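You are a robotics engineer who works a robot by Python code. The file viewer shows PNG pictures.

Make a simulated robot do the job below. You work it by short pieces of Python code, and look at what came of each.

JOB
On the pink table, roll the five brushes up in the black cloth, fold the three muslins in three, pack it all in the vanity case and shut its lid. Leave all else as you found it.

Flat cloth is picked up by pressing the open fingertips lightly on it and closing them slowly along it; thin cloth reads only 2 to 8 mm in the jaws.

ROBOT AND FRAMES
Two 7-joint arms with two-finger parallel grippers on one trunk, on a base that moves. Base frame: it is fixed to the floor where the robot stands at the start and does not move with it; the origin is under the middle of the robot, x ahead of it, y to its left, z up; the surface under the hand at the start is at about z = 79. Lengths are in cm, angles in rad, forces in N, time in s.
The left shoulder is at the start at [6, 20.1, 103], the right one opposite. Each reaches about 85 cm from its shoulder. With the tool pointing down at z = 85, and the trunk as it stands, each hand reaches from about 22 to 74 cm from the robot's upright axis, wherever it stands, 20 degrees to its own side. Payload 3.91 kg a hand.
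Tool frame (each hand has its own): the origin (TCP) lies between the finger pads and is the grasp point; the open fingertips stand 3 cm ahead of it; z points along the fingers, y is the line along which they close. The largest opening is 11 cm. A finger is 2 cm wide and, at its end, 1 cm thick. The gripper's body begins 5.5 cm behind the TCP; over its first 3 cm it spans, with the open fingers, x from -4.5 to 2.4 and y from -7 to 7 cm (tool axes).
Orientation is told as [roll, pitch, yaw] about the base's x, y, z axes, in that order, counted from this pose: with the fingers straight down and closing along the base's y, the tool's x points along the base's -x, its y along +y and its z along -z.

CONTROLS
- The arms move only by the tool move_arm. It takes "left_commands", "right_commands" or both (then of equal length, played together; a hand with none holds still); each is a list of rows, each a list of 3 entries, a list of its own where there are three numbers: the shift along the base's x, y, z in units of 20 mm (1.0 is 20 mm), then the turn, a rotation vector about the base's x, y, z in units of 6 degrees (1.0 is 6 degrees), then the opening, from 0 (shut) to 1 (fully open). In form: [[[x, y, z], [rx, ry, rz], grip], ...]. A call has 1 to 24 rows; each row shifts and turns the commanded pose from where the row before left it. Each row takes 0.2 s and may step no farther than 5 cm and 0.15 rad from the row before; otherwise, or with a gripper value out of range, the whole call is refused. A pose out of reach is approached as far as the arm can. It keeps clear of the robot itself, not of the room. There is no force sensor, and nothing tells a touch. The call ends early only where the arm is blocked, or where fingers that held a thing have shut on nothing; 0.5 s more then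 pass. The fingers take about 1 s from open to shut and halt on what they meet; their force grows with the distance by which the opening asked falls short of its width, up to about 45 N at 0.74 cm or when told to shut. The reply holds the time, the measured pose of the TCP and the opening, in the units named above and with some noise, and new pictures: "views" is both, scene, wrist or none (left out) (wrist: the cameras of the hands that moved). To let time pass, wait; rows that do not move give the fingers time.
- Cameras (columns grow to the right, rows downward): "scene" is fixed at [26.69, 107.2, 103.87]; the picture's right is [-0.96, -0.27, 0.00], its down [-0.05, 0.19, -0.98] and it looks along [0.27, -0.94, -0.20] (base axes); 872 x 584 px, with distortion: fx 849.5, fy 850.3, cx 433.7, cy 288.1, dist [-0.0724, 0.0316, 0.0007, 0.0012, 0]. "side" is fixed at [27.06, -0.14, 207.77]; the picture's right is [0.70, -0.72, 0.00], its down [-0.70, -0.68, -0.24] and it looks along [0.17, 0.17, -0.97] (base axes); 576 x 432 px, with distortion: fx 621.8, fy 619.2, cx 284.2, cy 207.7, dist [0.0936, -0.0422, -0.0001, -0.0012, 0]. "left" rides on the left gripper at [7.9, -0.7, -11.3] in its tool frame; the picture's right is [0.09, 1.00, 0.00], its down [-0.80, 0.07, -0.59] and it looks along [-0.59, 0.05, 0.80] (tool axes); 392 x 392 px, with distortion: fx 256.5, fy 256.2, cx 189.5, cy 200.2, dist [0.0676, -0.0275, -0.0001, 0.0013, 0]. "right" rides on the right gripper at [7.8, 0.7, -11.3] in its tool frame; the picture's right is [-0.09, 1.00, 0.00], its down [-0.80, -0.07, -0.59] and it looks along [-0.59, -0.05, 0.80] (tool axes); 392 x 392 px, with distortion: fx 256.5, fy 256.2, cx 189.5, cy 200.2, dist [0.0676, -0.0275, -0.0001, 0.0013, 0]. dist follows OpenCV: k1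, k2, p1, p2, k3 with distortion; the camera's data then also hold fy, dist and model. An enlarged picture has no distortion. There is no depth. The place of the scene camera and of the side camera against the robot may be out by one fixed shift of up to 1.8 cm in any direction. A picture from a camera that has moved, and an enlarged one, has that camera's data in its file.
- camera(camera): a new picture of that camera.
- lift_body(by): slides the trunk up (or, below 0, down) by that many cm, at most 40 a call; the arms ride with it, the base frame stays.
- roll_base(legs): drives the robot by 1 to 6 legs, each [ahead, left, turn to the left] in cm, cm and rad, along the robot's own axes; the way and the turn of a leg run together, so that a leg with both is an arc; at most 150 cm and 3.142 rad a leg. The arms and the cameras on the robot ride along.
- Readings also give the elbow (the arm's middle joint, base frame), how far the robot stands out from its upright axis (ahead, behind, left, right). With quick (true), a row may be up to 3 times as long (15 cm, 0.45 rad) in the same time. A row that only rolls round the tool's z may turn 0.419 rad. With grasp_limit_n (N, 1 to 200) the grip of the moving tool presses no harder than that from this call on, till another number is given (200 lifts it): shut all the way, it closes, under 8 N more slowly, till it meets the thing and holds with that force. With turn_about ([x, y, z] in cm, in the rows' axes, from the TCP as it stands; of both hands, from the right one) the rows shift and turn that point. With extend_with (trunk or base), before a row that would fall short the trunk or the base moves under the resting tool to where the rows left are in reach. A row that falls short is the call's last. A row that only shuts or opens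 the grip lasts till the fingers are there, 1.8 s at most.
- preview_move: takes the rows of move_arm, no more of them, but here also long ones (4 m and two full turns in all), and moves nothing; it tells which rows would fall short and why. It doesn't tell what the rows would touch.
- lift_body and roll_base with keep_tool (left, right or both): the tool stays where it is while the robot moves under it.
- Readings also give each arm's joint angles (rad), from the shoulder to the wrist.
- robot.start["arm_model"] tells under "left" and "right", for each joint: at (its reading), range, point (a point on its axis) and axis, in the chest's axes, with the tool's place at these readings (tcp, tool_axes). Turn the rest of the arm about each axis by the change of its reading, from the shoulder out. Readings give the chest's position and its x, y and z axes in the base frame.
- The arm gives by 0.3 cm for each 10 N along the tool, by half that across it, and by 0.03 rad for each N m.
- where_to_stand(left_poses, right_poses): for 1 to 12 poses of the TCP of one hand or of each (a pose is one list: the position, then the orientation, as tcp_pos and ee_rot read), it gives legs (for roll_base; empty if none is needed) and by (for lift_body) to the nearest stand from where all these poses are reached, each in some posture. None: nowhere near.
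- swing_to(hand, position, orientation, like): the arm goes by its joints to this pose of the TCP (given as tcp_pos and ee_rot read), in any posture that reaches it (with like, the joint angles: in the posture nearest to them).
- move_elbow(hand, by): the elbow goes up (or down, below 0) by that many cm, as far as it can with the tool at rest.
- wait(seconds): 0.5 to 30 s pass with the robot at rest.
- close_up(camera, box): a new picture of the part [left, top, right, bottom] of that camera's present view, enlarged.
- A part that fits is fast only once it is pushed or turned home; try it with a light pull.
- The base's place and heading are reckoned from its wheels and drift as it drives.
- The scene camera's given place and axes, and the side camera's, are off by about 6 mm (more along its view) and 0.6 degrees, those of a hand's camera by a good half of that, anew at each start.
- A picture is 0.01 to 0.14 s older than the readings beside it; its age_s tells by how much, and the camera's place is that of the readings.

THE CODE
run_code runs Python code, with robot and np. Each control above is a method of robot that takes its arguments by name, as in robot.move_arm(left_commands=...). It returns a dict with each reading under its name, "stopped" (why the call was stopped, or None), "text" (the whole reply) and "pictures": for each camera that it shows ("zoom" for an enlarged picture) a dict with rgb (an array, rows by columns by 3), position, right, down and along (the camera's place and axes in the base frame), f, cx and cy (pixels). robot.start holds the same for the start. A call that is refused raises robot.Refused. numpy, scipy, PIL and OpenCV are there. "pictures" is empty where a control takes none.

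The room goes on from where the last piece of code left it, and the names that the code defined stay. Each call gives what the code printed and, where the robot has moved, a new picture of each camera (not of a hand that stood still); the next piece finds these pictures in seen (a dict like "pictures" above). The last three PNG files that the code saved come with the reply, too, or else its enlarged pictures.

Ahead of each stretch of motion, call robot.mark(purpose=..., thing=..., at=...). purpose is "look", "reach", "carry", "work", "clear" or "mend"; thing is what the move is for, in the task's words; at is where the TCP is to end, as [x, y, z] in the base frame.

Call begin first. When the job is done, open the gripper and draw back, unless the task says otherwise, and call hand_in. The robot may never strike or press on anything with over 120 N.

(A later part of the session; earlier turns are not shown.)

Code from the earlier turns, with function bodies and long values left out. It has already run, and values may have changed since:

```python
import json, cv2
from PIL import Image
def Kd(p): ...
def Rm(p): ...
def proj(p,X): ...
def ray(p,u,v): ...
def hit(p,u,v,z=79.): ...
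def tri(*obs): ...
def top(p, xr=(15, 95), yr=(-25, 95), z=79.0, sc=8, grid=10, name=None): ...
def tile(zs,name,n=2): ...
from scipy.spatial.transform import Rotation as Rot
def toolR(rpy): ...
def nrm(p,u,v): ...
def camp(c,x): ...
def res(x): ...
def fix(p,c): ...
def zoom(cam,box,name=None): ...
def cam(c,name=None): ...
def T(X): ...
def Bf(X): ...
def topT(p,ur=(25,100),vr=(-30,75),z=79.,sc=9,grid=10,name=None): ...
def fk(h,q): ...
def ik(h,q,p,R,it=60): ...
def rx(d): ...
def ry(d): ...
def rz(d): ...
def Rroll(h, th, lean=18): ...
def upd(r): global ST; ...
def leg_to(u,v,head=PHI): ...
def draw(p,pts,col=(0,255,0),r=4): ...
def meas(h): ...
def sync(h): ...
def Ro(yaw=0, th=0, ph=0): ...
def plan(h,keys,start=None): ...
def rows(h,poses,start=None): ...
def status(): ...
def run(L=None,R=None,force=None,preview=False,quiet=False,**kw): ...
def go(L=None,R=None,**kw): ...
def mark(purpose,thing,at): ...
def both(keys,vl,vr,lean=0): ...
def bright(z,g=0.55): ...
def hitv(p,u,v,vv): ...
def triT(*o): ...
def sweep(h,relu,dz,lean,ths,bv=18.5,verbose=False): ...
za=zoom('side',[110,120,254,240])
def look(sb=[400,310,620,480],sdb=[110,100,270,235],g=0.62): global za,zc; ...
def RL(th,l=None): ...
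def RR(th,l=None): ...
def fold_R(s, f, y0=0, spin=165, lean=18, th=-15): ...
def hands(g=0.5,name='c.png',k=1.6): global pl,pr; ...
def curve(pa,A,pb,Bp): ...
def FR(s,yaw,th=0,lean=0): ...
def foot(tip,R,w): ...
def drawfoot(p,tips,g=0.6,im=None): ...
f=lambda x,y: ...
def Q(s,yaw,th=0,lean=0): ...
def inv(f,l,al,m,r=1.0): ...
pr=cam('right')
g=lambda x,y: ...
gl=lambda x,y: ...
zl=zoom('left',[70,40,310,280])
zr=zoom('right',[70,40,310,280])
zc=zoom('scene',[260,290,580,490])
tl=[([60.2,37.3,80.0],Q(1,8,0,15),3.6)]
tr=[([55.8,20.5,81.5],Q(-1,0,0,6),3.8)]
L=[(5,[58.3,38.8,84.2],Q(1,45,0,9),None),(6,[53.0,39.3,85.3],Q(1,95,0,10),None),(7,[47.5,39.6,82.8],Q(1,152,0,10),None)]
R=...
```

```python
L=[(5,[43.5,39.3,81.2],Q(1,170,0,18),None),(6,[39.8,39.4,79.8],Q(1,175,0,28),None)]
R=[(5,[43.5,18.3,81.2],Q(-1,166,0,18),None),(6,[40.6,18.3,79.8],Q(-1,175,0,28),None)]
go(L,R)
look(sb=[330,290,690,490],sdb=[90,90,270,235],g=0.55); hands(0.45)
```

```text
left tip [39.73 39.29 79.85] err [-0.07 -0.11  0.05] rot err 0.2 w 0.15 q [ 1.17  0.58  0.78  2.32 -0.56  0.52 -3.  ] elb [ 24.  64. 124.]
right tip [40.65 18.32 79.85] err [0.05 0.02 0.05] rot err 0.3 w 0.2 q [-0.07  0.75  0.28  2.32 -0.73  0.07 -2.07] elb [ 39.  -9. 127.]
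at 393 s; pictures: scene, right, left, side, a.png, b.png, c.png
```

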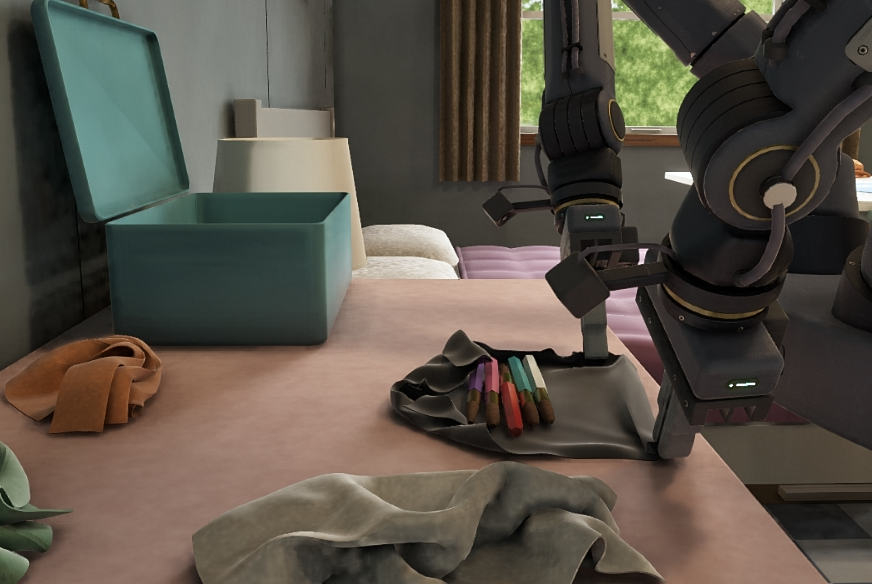

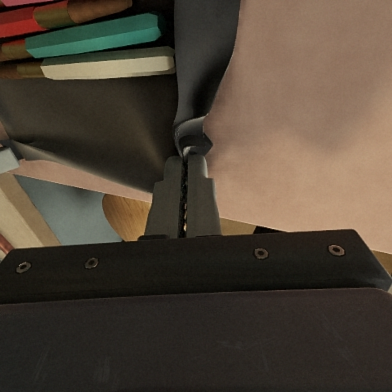

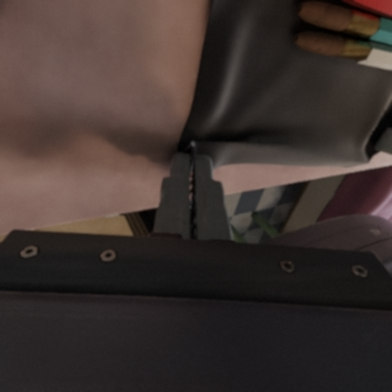

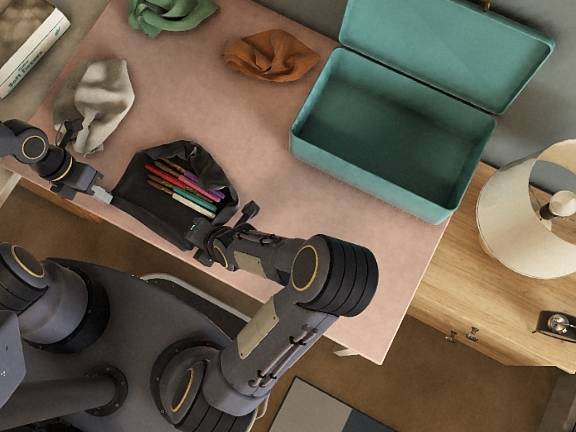

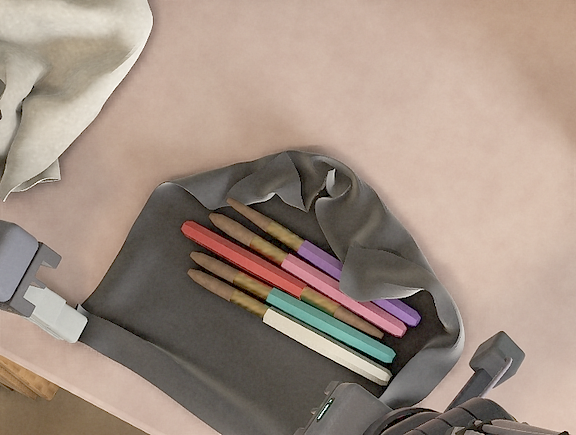

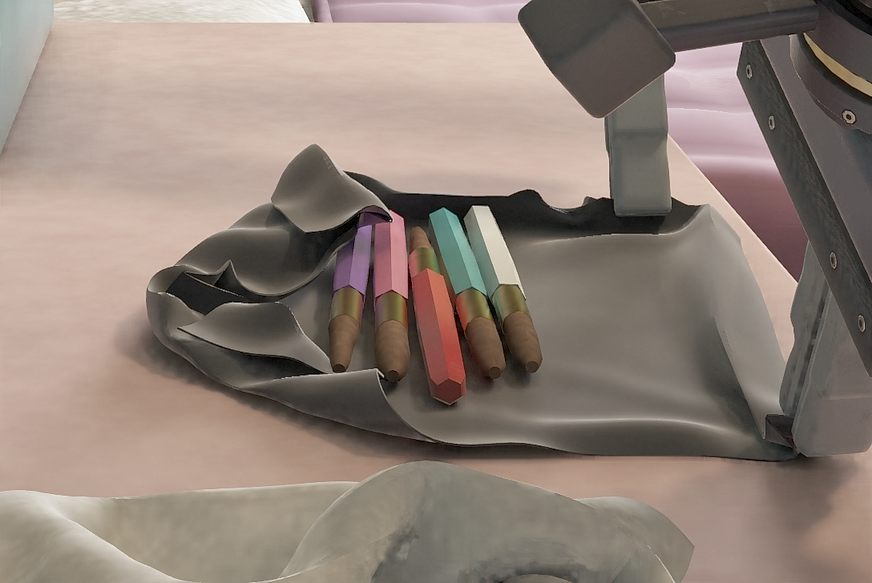

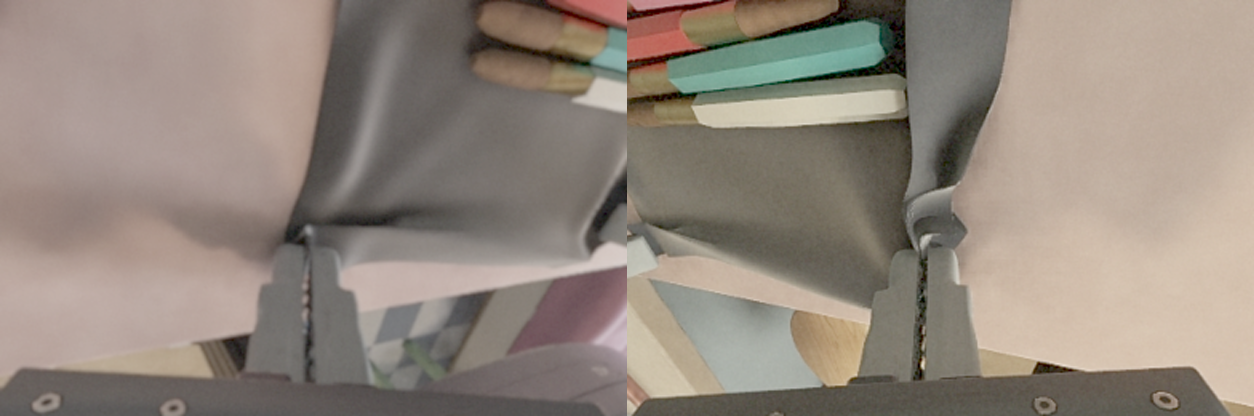

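```python
z1=zoom('side',[150,125,250,200]); Image.fromarray(cv2.resize(bright(z1,0.5),None,fx=1.8,fy=1.8,interpolation=cv2.INTER_CUBIC)).save('a.png')
z2=zoom('scene',[380,315,560,445]); Image.fromarray(bright(z2,0.55)).save('b.png')
```

```text
at 393 s; pictures: a.png, b.png
```

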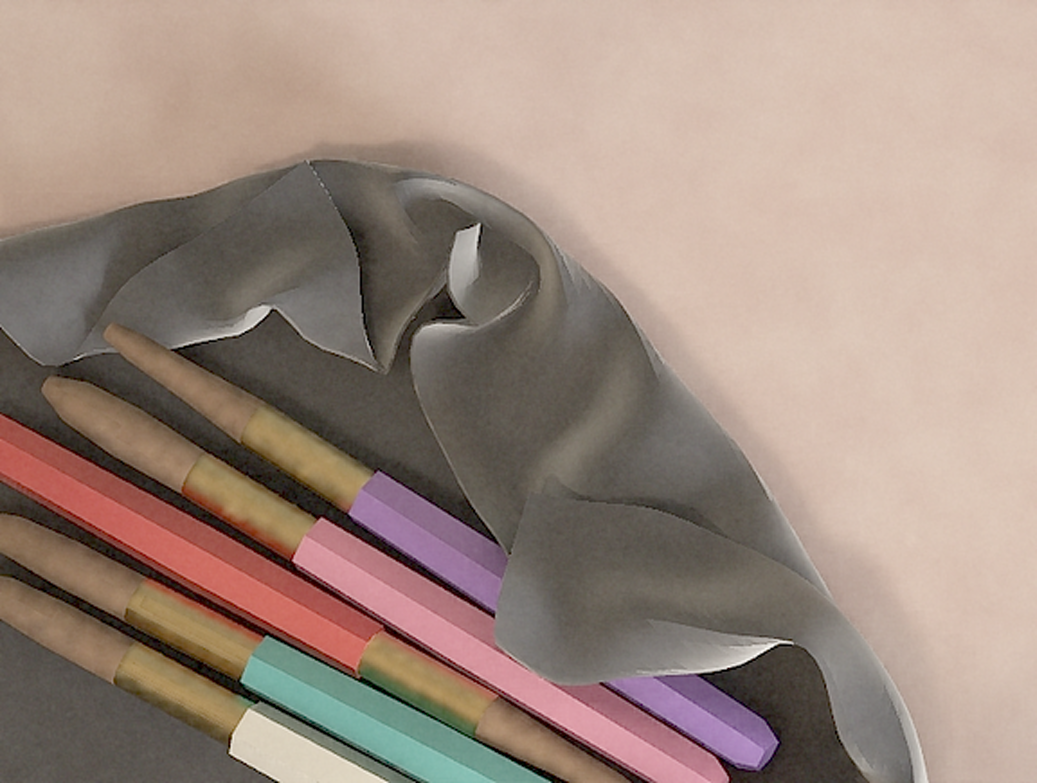

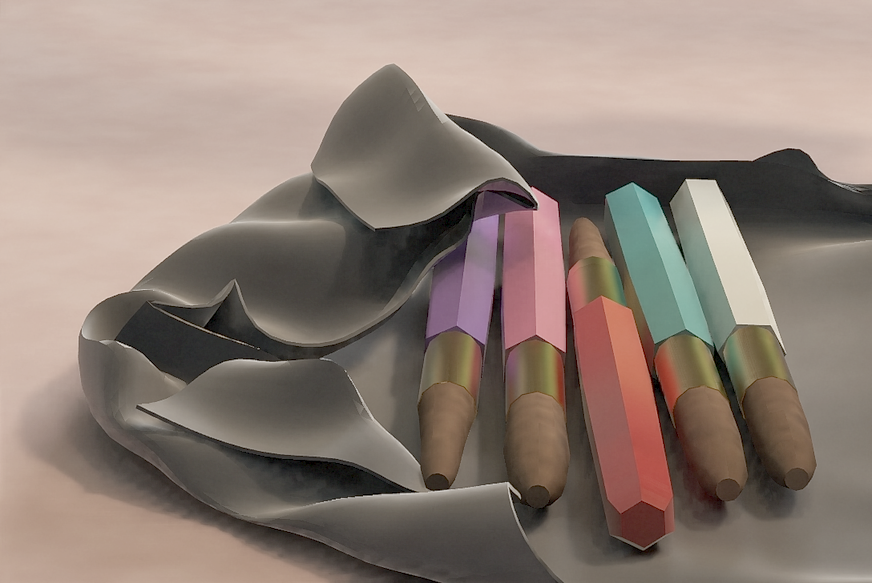

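```python
s=lambda x,y:(x/1.8,y/1.8)
def cv_(A,B):
    for a,(X,e) in zip(A,curve(z1,[s(*a) for a in A],z2,B)): print(a,X.round(2),round(e,2))
print('L tip',triT((z1,*s(310,162)),(z2,137,406)))
print('L side edge'); cv_([(250,205),(200,240),(150,268),(105,310)],[(137,406),(190,430),(250,456),(330,460),(380,472),(420,492)])
print('L far edge'); cv_([(335,205),(358,265),(365,330),(385,372)],[(137,406),(175,392),(200,372),(225,360),(290,360),(335,360)])
print('R tip',triT((z1,*s(533,492)),(z2,372,229)))
print('R side edge'); cv_([(580,497),(640,505),(700,530),(770,570)],[(372,229),(340,205),(312,168),(330,120),(360,85),(392,65)])
print('R far edge'); cv_([(520,530),(505,585),(495,640)],[(372,229),(410,227),(445,212),(475,188),(497,178),(520,186),(537,207)])
print('R top'); cv_([(640,652),(720,642),(790,643),(570,684)],[(392,65),(420,90),(450,120),(490,150),(520,180),(537,207)])
for n,p in[('purple tip',(110,332)),('purple end',(768,752)),('pink tip',(48,387))]: print(n,T(hit(z1,*s(*p),79.85)))
for n,p in[('red',(183,226)),('teal tip',(190,257)),('cream tip',(189,272)),('cream end',(388,380)),('teal end',(393,358)),('pink end',(403,332))]: print(n,T(hit(za,*p,79.85)))
```

```text
L tip (array([58.22, 32.63, 80.36]), [0.01, 0.01])
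L side edge
(250, 205) [56.91 33.37 80.01] 0.01
(200, 240) [55.78 33.93 79.91] 0.0
(150, 268) [54.75 34.5  80.01] 0.0
(105, 310) [53.59 34.96 79.71] 0.0
L far edge
(335, 205) [57.66 31.73 80.27] 0.0
(358, 265) [56.7  30.59 80.48] 0.0
(365, 330) [55.59 29.84 80.22] 0.0
(385, 372) [55.05 29.1  79.97] 0.0
R tip (array([53.98, 24.83, 81.11]), [0.01, 0.01])
R side edge
(580, 497) [54.32 23.93 81.12] 0.0
(640, 505) [54.71 22.74 81.21] 0.0
(700, 530) [54.84 21.45 81.07] 0.0
(770, 570) [54.85 19.87 80.67] 0.0
R far edge
(520, 530) [53.14 24.65 81.14] 0.0
(505, 585) [51.86 24.18 81.78] 0.0
(495, 640) [50.85 23.91 81.32] 0.0
R top
(640, 652) [51.88 21.07 81.88] 0.0
(720, 642) [52.71 19.65 82.33] 0.0
(790, 643) [53.28 18.35 82.59] 0.0
(570, 684) [50.81 22.2  81.  ] 0.0
purple tip [53.2  34.58 79.85]
purple end [51.65 18.23 79.85]
pink tip [51.58 35.11 79.85]
red [50.01 36.47 79.85]
teal tip [48.25 34.85 79.85]
cream tip [47.25 34.34 79.85]
cream end [46.93 18.   79.85]
teal end [48.48 18.47 79.85]
pink end [50.45 18.76 79.85]
at 393 s; pictures: none, as the robot has not moved
```

```python
go([(2,[39.8,39.8,80.3],None,2.0)],[(2,[40.6,17.9,80.3],None,2.0)],force=200,quiet=True)
mark('mend','far left corner of the black cloth',[57.3,32.5,80])
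L=[(3,[40.6,41.3,83.5],Q(1,160,0,22),2.6),(7,[48,40,87],Q(1,70,0,6),3),(6,[54.5,35.5,86],Q(1,-20,4,0),3.2),(6,[57.4,32.5,83],Q(1,-101,12,0),3.2)]
R=[(3,[41.4,16.4,83.5],Q(-1,160,0,22),2.6),(7,[45,13,87],Q(-1,90,0,8),3),(6,[47,12,88],Q(-1,20,0,0),3.2),(6,[48,12,88],Q(-1,-29,0,0),3.2)]
r=go(L,R,preview=True)
go(L,R,force=200,quick=True)
zl=zoom('left',[70,40,310,280]); zc=zoom('scene',[380,315,560,445])
tl=[([57.2,32.4,80.1],Q(1,-101,12,0),3.0)]
Image.fromarray(cv2.resize(drawfoot(zl,tl,0.45),None,fx=2,fy=2)).save('c.png'); Image.fromarray(drawfoot(zc,tl,0.55)).save('b.png')
```

```text
left rows 22 max step 1.55 0.263
right rows 22 max step 1.41 0.205
every row is in reach
left tip [57.34 32.42 83.08] err [-0.06 -0.08  0.08] rot err 0.4 w 3.25 q [-0.23  0.81 -0.14  1.58 -0.24  1.03  2.08] elb [ 41.  41. 127.]
right tip [48.08 12.02 88.02] err [0.08 0.02 0.02] rot err 0.4 w 3.21 q [-1.    0.67 -0.67  1.99  0.1   0.76  0.84] elb [ 28.   5. 134.]
at 399 s; pictures: scene, right, left, side, c.png, b.png
```

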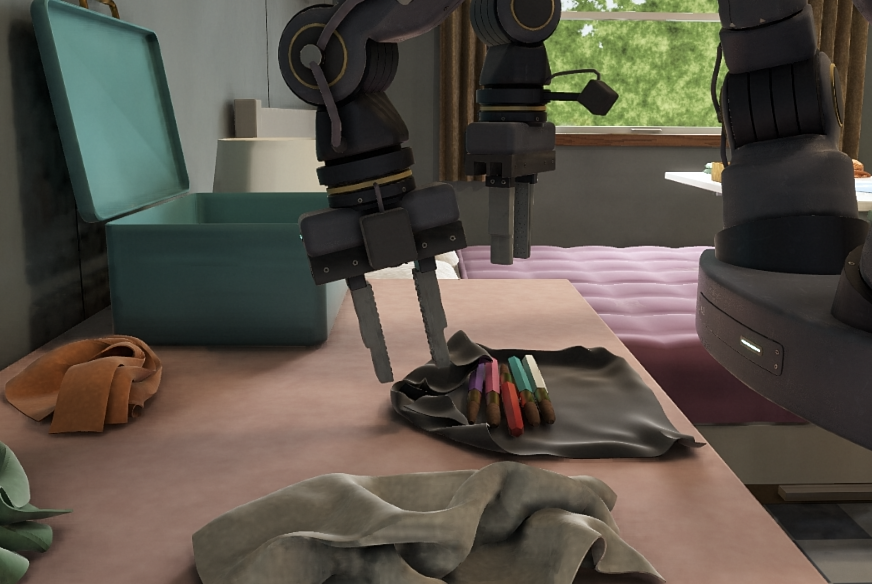

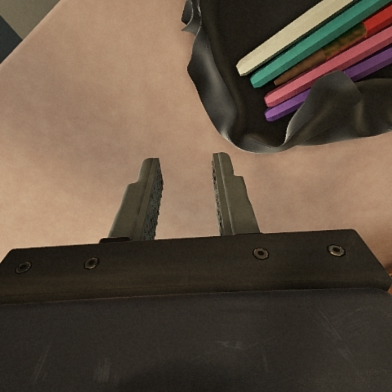

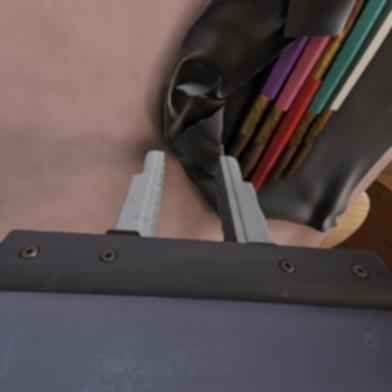

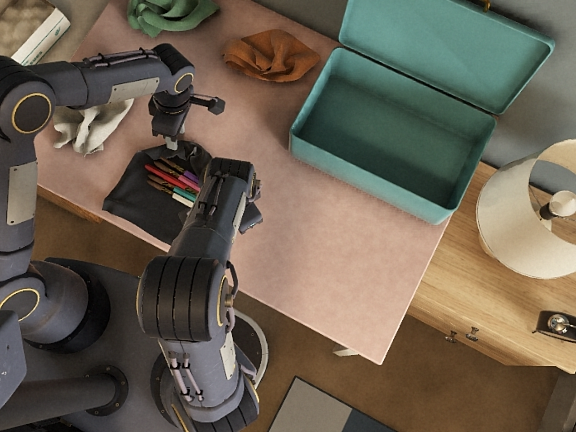

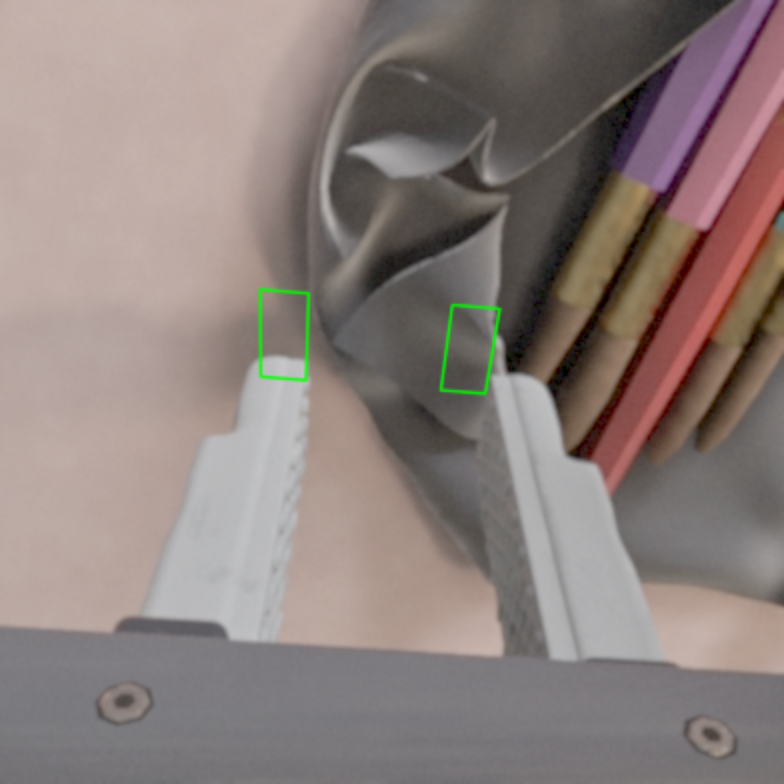

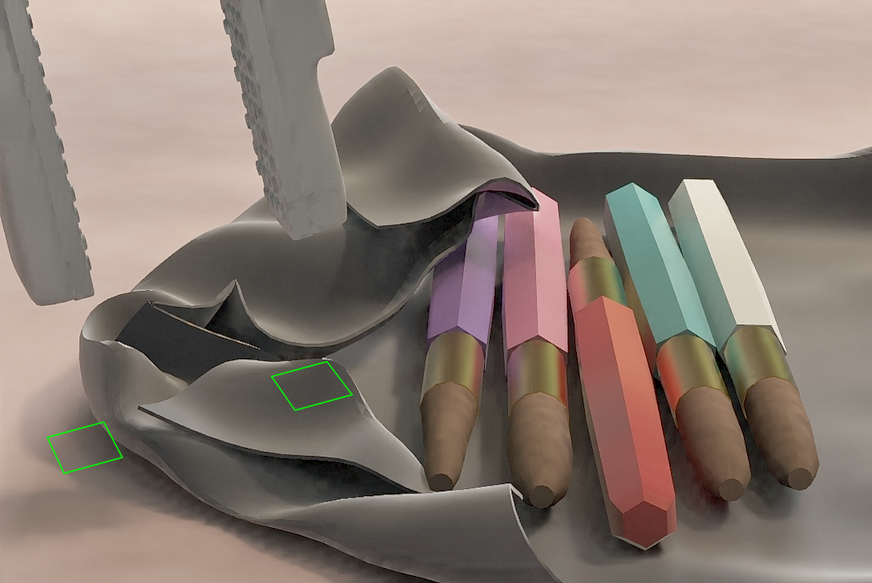

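```python
go([(4,[57.3,32.85,80.42],None,3.0)],force=200,quiet=True)
go([(4,[56.85,32.8,80.55],None,1.9),(4,[56.45,32.7,80.75],None,0.5),(1,None,None,0)],force=200)
zl=zoom('left',[100,80,280,260]); zc=zoom('scene',[380,315,560,445])
Image.fromarray(cv2.resize(bright(zl,0.45),None,fx=2,fy=2)).save('c.png'); Image.fromarray(bright(zc,0.55)).save('b.png')
```

```text
left tip [56.35 32.61 80.83] err [-0.1  -0.09  0.08] rot err 0.4 w 0.05 q [-0.22  0.84 -0.15  1.62 -0.24  0.96  2.08] elb [ 41.  41. 126.]
right tip [48.08 12.   88.02] err [0.08 0.   0.02] rot err 0.3 w 3.21 q [-1.    0.66 -0.66  1.99  0.1   0.76  0.84] elb [ 28.   5. 134.]
at 403 s; pictures: scene, left, side, c.png, b.png
```

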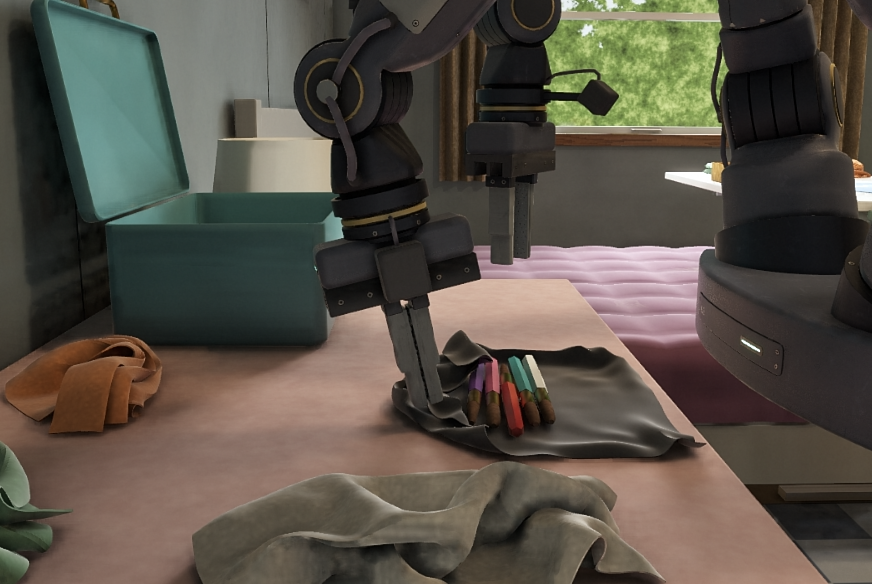

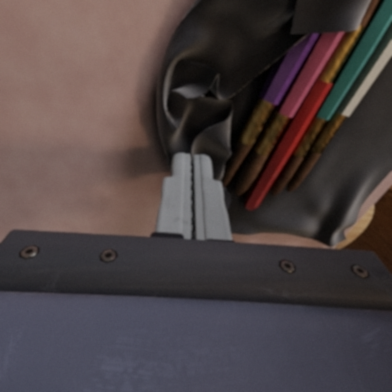

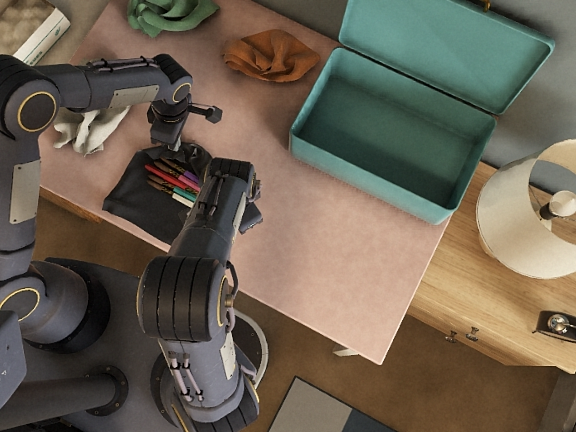

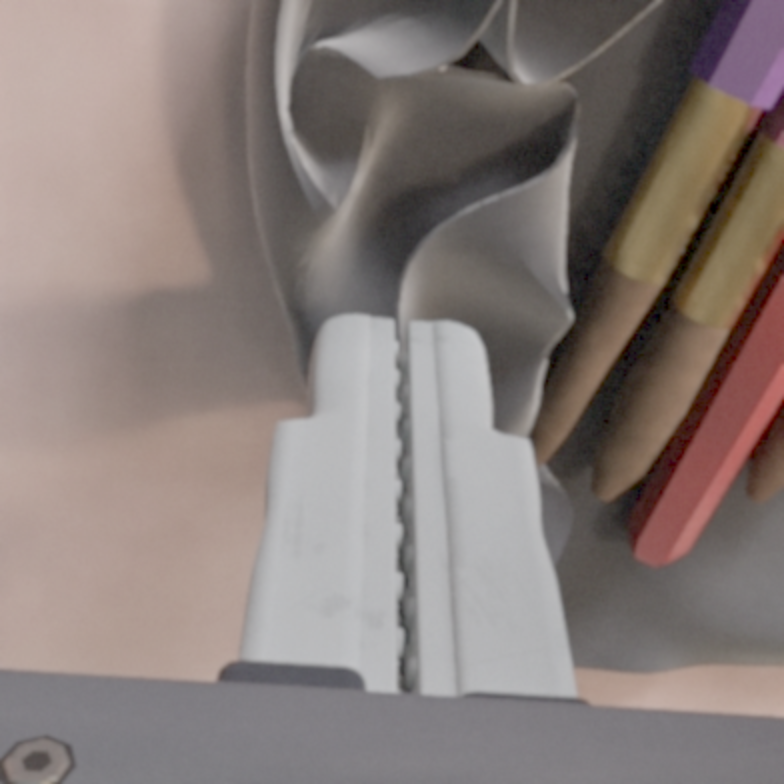

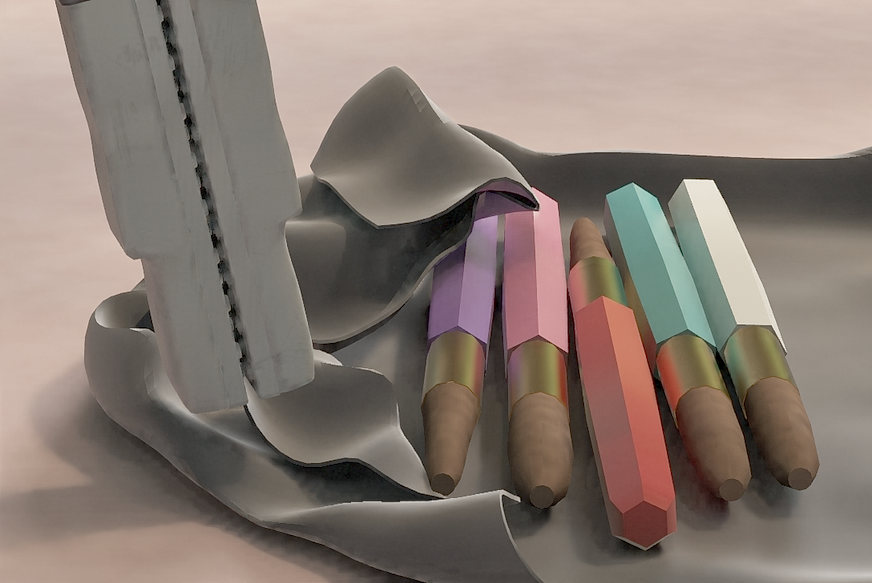

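```python
L=[(4,[57.5,34.0,83.5],Q(1,-105,10,8),None),(7,[60.5,39.0,85],Q(1,-120,5,30),None)]
R=[(4,[49,14,87.5],None,None),(7,[52.8,21.5,85.5],Q(-1,-29,0,0),3.0)]
go(L,R)
look(sb=[330,290,600,470],sdb=[110,90,270,215],g=0.55); hands(0.45)
```

```text
left tip [60.41 38.96 85.06] err [-0.09 -0.04  0.06] rot err 0.3 w 0.05 q [ 0.24  0.71 -0.    1.53  0.18  1.02  1.78] elb [ 38.  52. 125.]
right tip [52.8  21.58 85.53] err [0.   0.08 0.03] rot err 0.3 w 2.91 q [-0.99  0.93 -0.57  1.67  0.22  0.84  0.91] elb [ 31.  12. 130.]
at 406 s; pictures: scene, right, left, side, a.png, b.png, c.png
```

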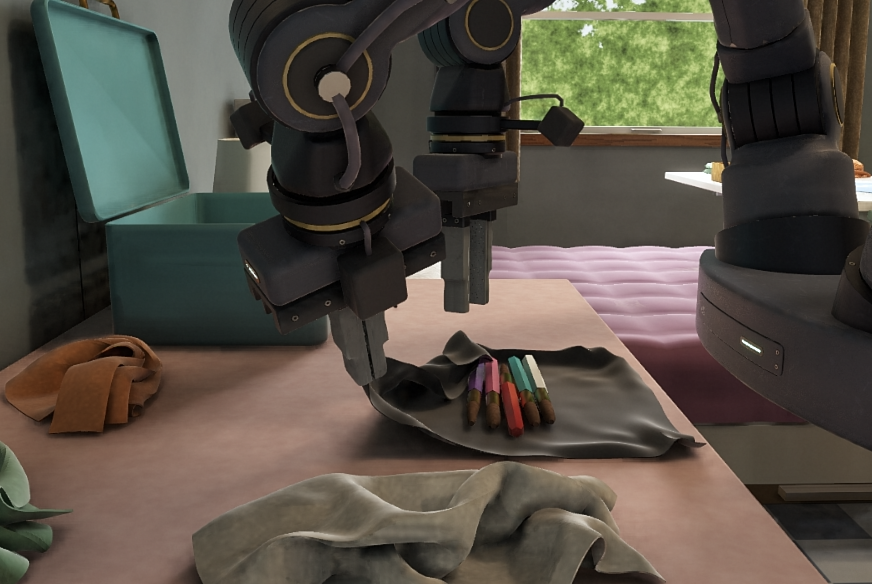

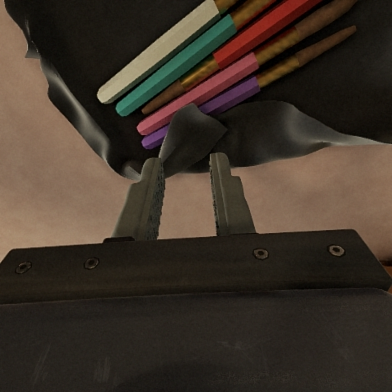

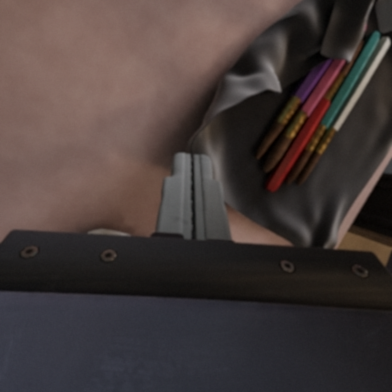

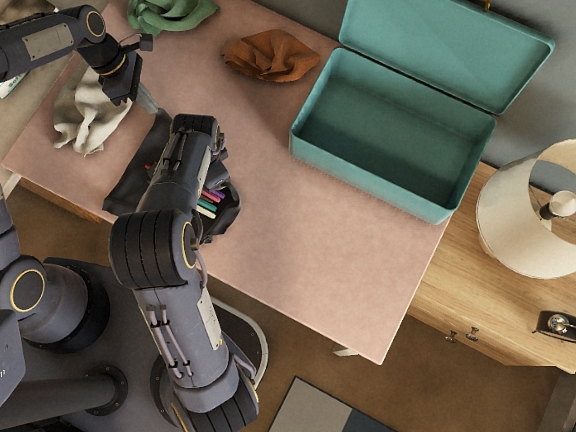

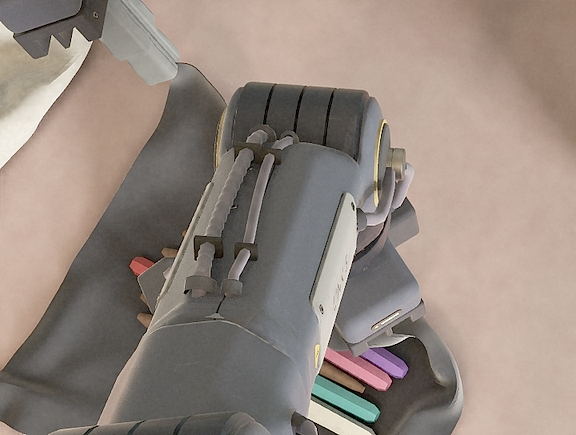

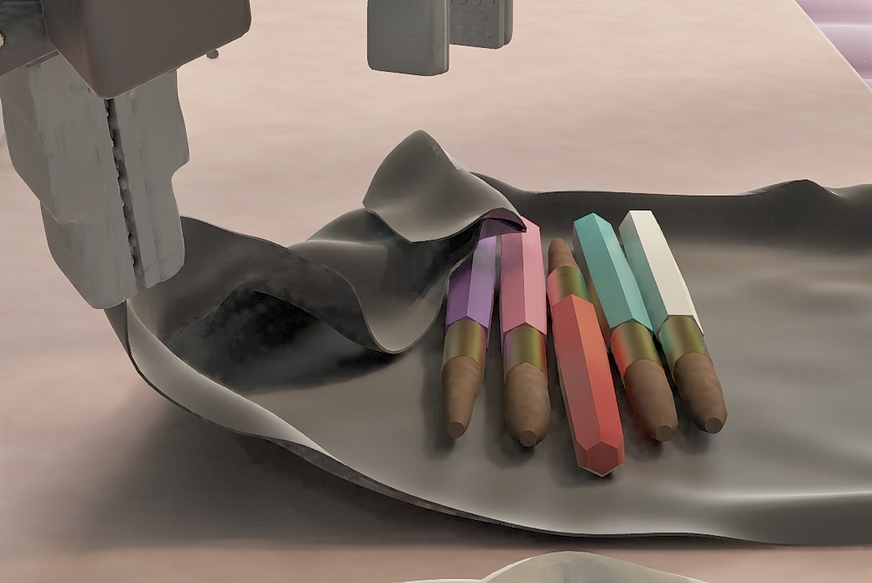

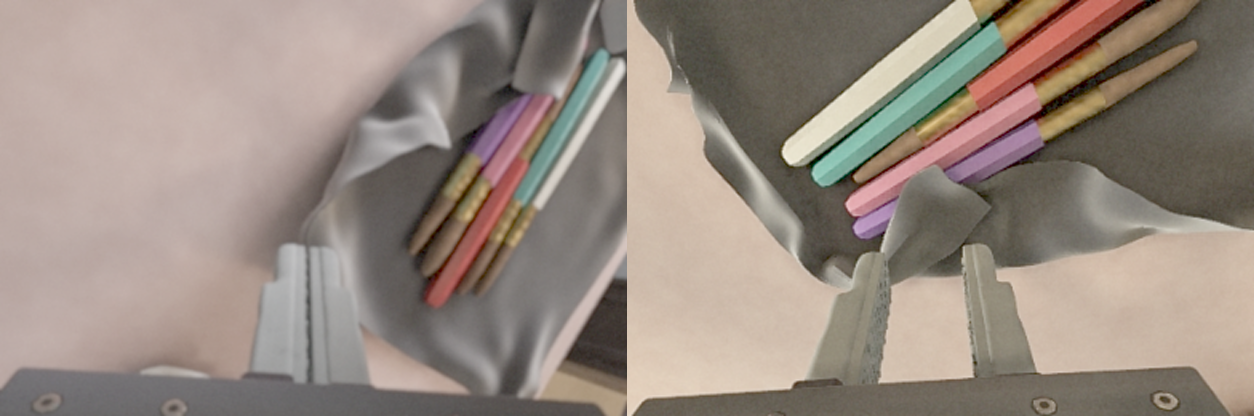

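```python
zr=zoom('right',[130,70,290,230]); z2=zoom('scene',[410,315,510,405])
Xr,e=triT((pr,*f(991,207)),(zc,410,240)); print(Xr,e)
d_=np.array([0.48,0.87,0]); Rr=Rot.from_rotvec(np.radians(12)*np.array([-0.87,0.48,0])).as_matrix()@Q(-1,-29)
print(Rr[:,2],Rr[:,1])
tr=[(Xr-1.1*d_+[0,0,0.05],Rr,3.0)]
Image.fromarray(cv2.resize(drawfoot(zr,tr,0.45),None,fx=2,fy=2)).save('c.png'); Image.fromarray(drawfoot(z2,tr,0.55)).save('b.png')
```

```text
[53.8  24.55 81.16] [0.07, 0.07]
[-0.1  -0.18 -0.98] [ 0.47  0.86 -0.21]
at 406 s; pictures: c.png, b.png
```

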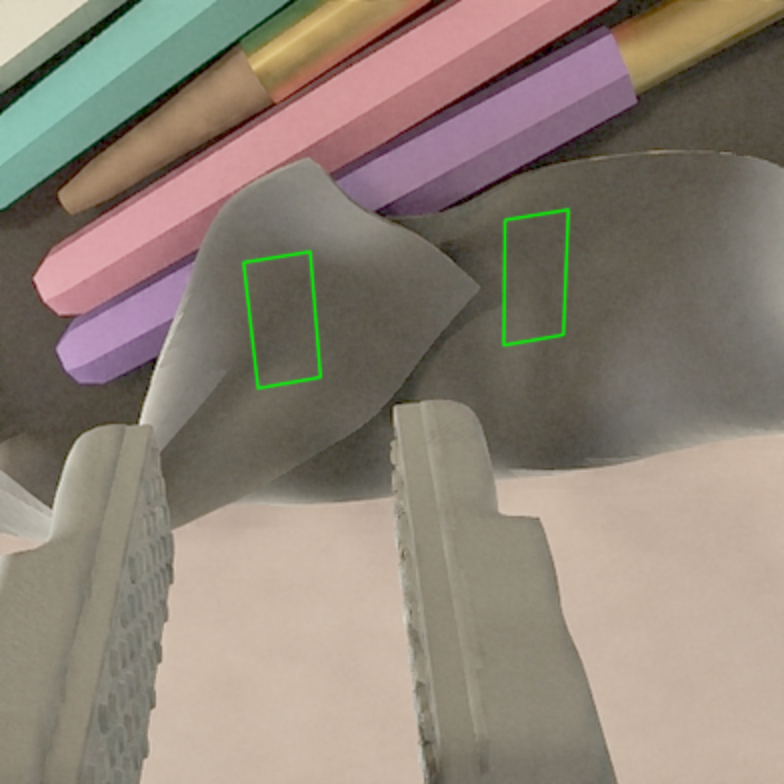

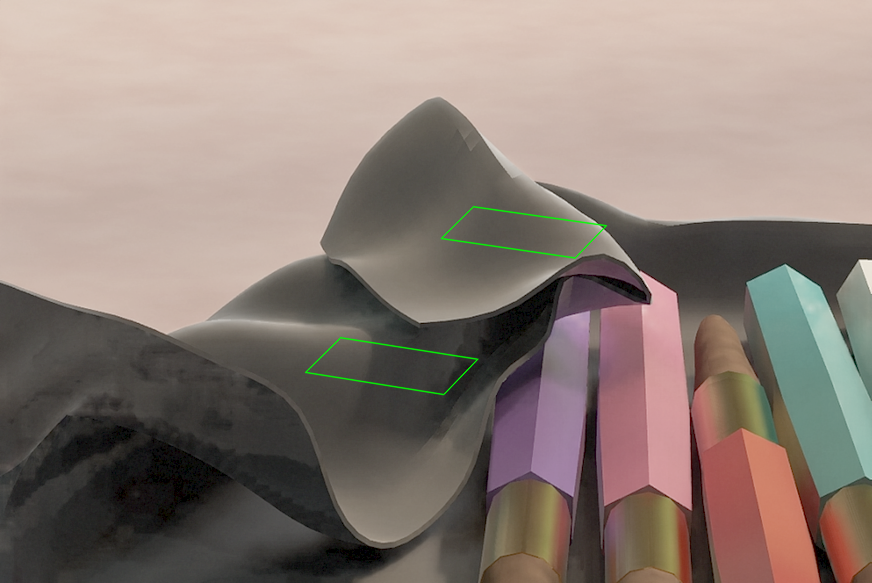

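```python
mark('mend','far right corner of the black cloth',list(Xr))
go(None,[(4,Xr-1.0*d_+[0,0,2.0],Rr,3.2),(3,Xr-1.15*d_+[0,0,-0.08],None,3.2)],force=200,quiet=True)
go(None,[(4,Xr-1.65*d_+[0,0,0.02],None,2.0),(4,Xr-2.2*d_+[0,0,0.18],None,0.5),(1,None,None,0)],force=200)
zr=zoom('right',[100,80,280,260]); z2=zoom('scene',[410,315,510,405])
Image.fromarray(cv2.resize(bright(zr,0.45),None,fx=2,fy=2)).save('c.png'); Image.fromarray(bright(z2,0.55)).save('b.png')
```

```text
left tip [60.42 38.96 85.06] err [-0.08 -0.04  0.06] rot err 0.3 w 0.05 q [ 0.24  0.71 -0.    1.53  0.18  1.02  1.78] elb [ 38.  52. 125.]
right tip [52.76 22.63 81.34] err [ 0.02 -0.01 -0.  ] rot err 0.5 w 0.16 q [-0.99  1.16 -0.57  1.47  0.18  1.02  1.01] elb [ 34.  17. 125.]
at 410 s; pictures: scene, right, side, c.png, b.png
```

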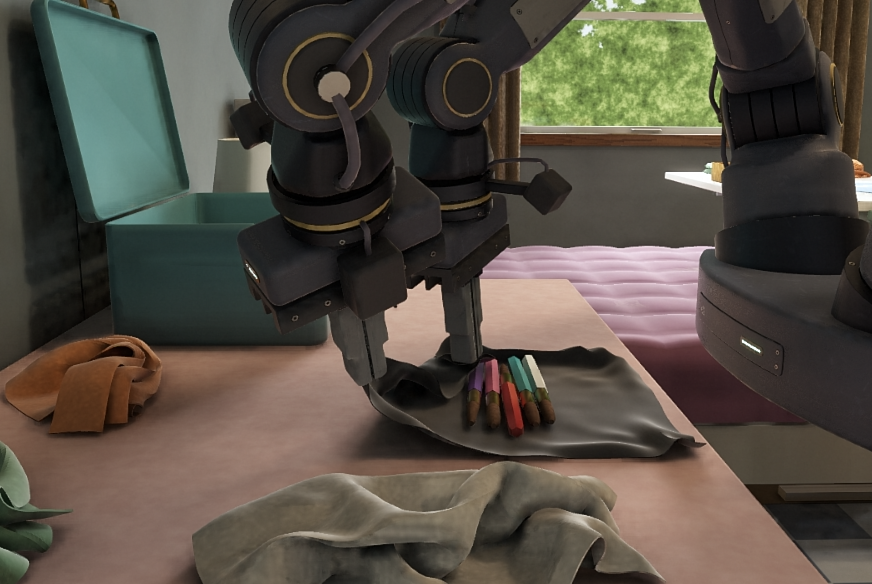

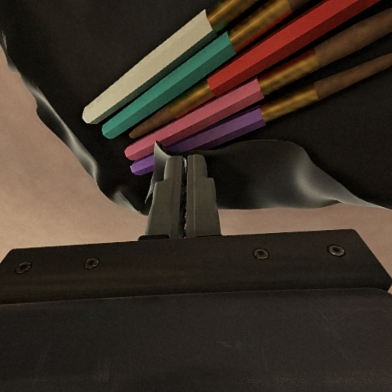

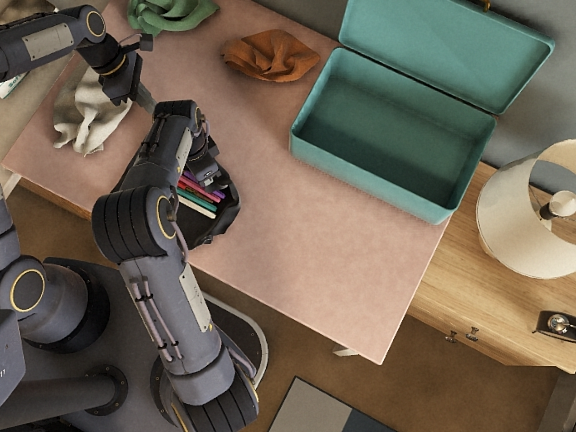

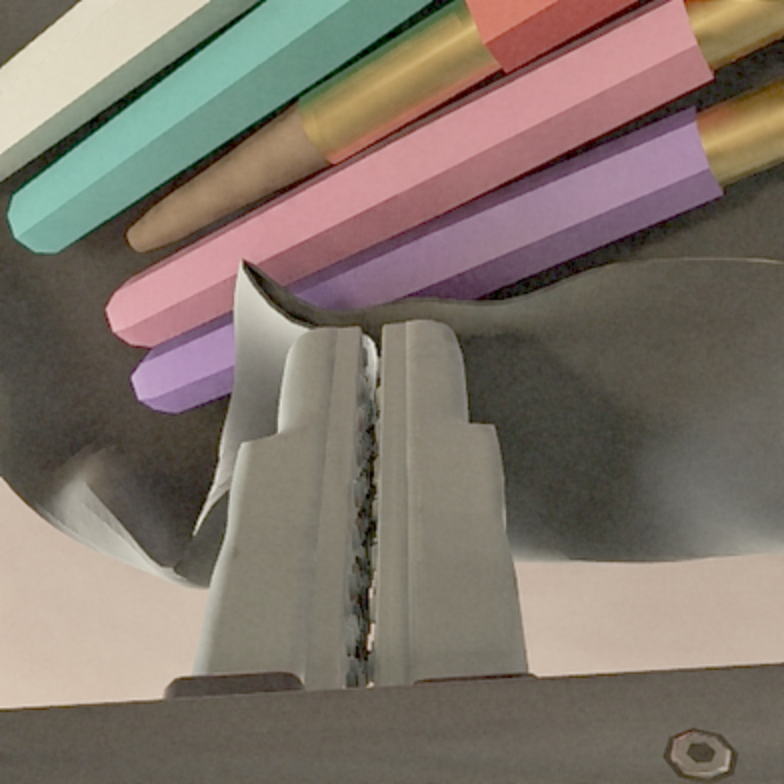

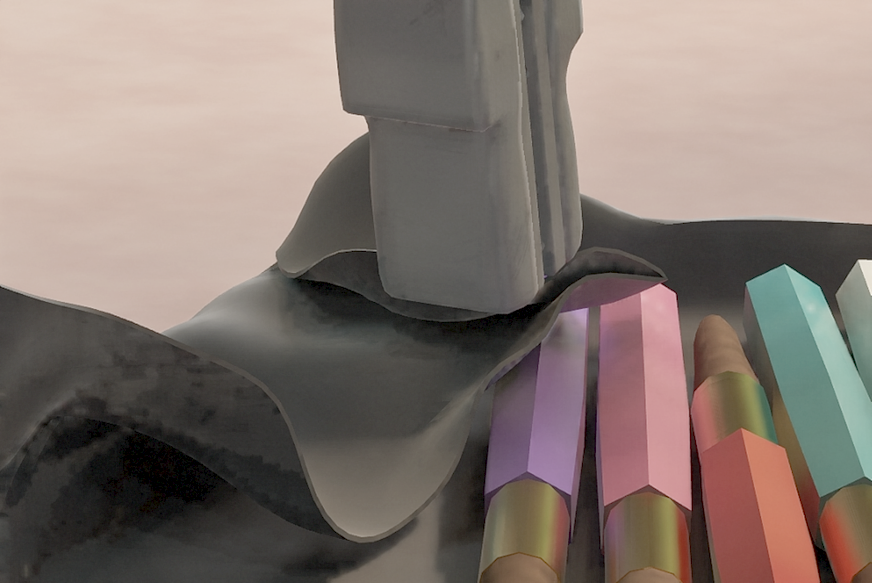

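```python
mark('mend','black cloth: spread the far edge',[58,14.5,85.5])
L=[(6,[60,39.3,85.3],Q(1,-120,2,30),None),(8,[58.8,39.6,85.8],Q(1,-120,0,32),None)]
R=[(6,[55.3,20.3,84.8],Q(-1,-68,0,8),None),(8,[58.3,14.6,85.8],Q(-1,-120,0,32),None)]
go(L,R)
look(sb=[330,270,720,490],sdb=[90,90,270,255],g=0.55); hands(0.45)
```

```text
left tip [58.7  39.52 85.84] err [-0.1  -0.08  0.04] rot err 0.3 w 0.05 q [0.31 0.62 0.03 1.65 0.23 0.94 1.68] elb [ 36.  53. 127.]
right tip [58.37 14.55 85.8 ] err [ 0.07 -0.05 -0.  ] rot err 0.5 w 0.15 q [-0.56  0.83 -0.62  1.74  0.91  0.9   1.53] elb [ 38.   2. 129.]
at 414 s; pictures: scene, right, left, side, a.png, b.png, c.png
```

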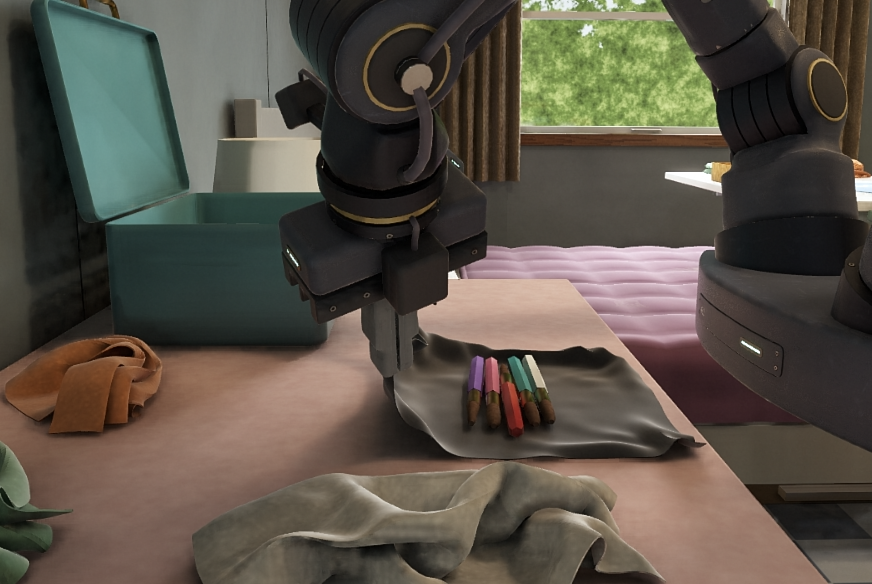

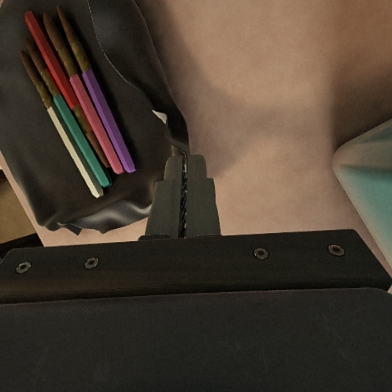

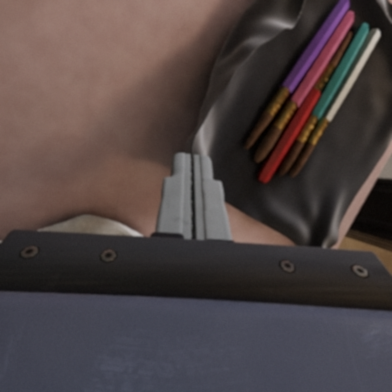

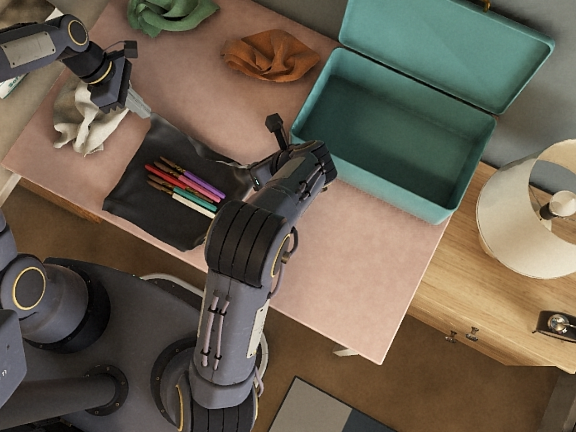

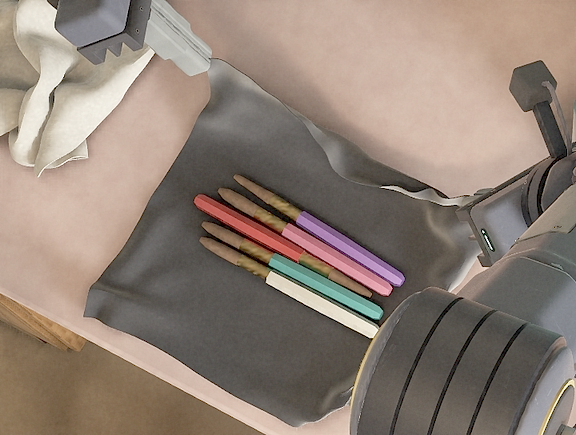

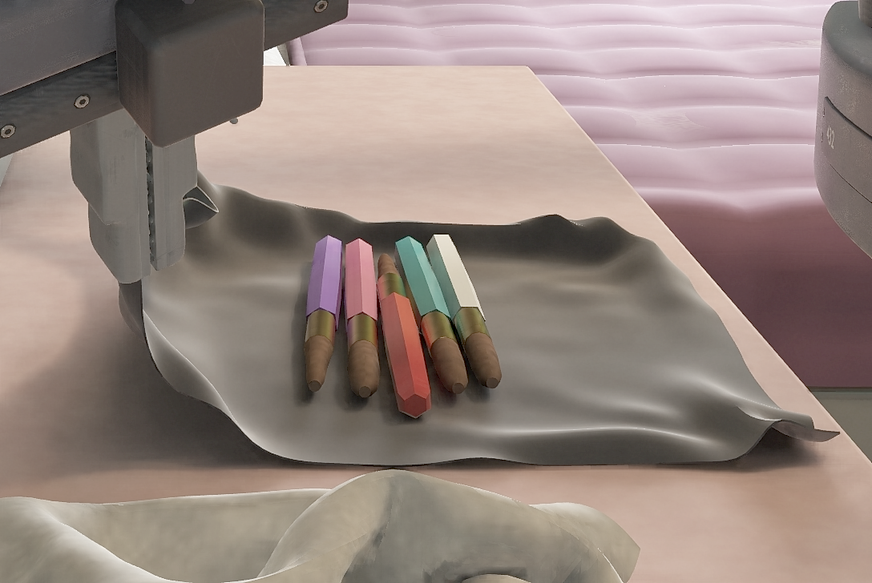

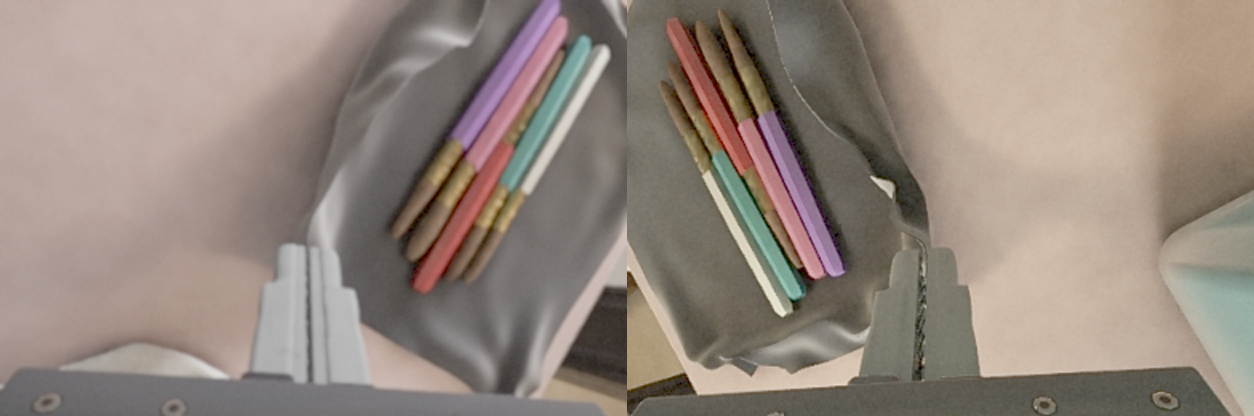

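```python
mark('work','black cloth: turn the far edge over the brushes',[45.4,40.2,79.6])
L=[(7,[55.0,40.0,87.3],Q(1,-66,0,29),None),(7,[50.0,40.1,86],Q(1,-12,0,26),None),(7,[46.0,40.1,82.5],Q(1,42,0,23),None)]
R=[(7,[54.6,14.2,87.3],Q(-1,-66,0,29),None),(7,[49.6,14.1,86],Q(-1,-12,0,26),None),(7,[45.6,14.1,82.5],Q(-1,42,0,23),None)]
go(L,R,preview=True)
go(L,R)
look(sb=[400,290,720,490],sdb=[90,110,270,255],g=0.55); hands(0.45)
```

```text
left rows 21 max step 0.90 0.135
right rows 21 max step 0.90 0.135
every row is in reach
left tip [45.82 39.74 82.52] err [-0.18 -0.36  0.02] rot err 0.8 w 0.04 q [ 0.85  0.49  0.61  2.15 -0.37  0.62 -0.72] elb [ 27.  60. 127.]
right tip [45.64 14.42 82.54] err [0.04 0.32 0.04] rot err 0.4 w 0.15 q [-0.26  0.61 -0.02  2.19  0.2   0.34 -0.68] elb [ 35.  -7. 131.]
at 420 s; pictures: scene, right, left, side, a.png, b.png, c.png
```

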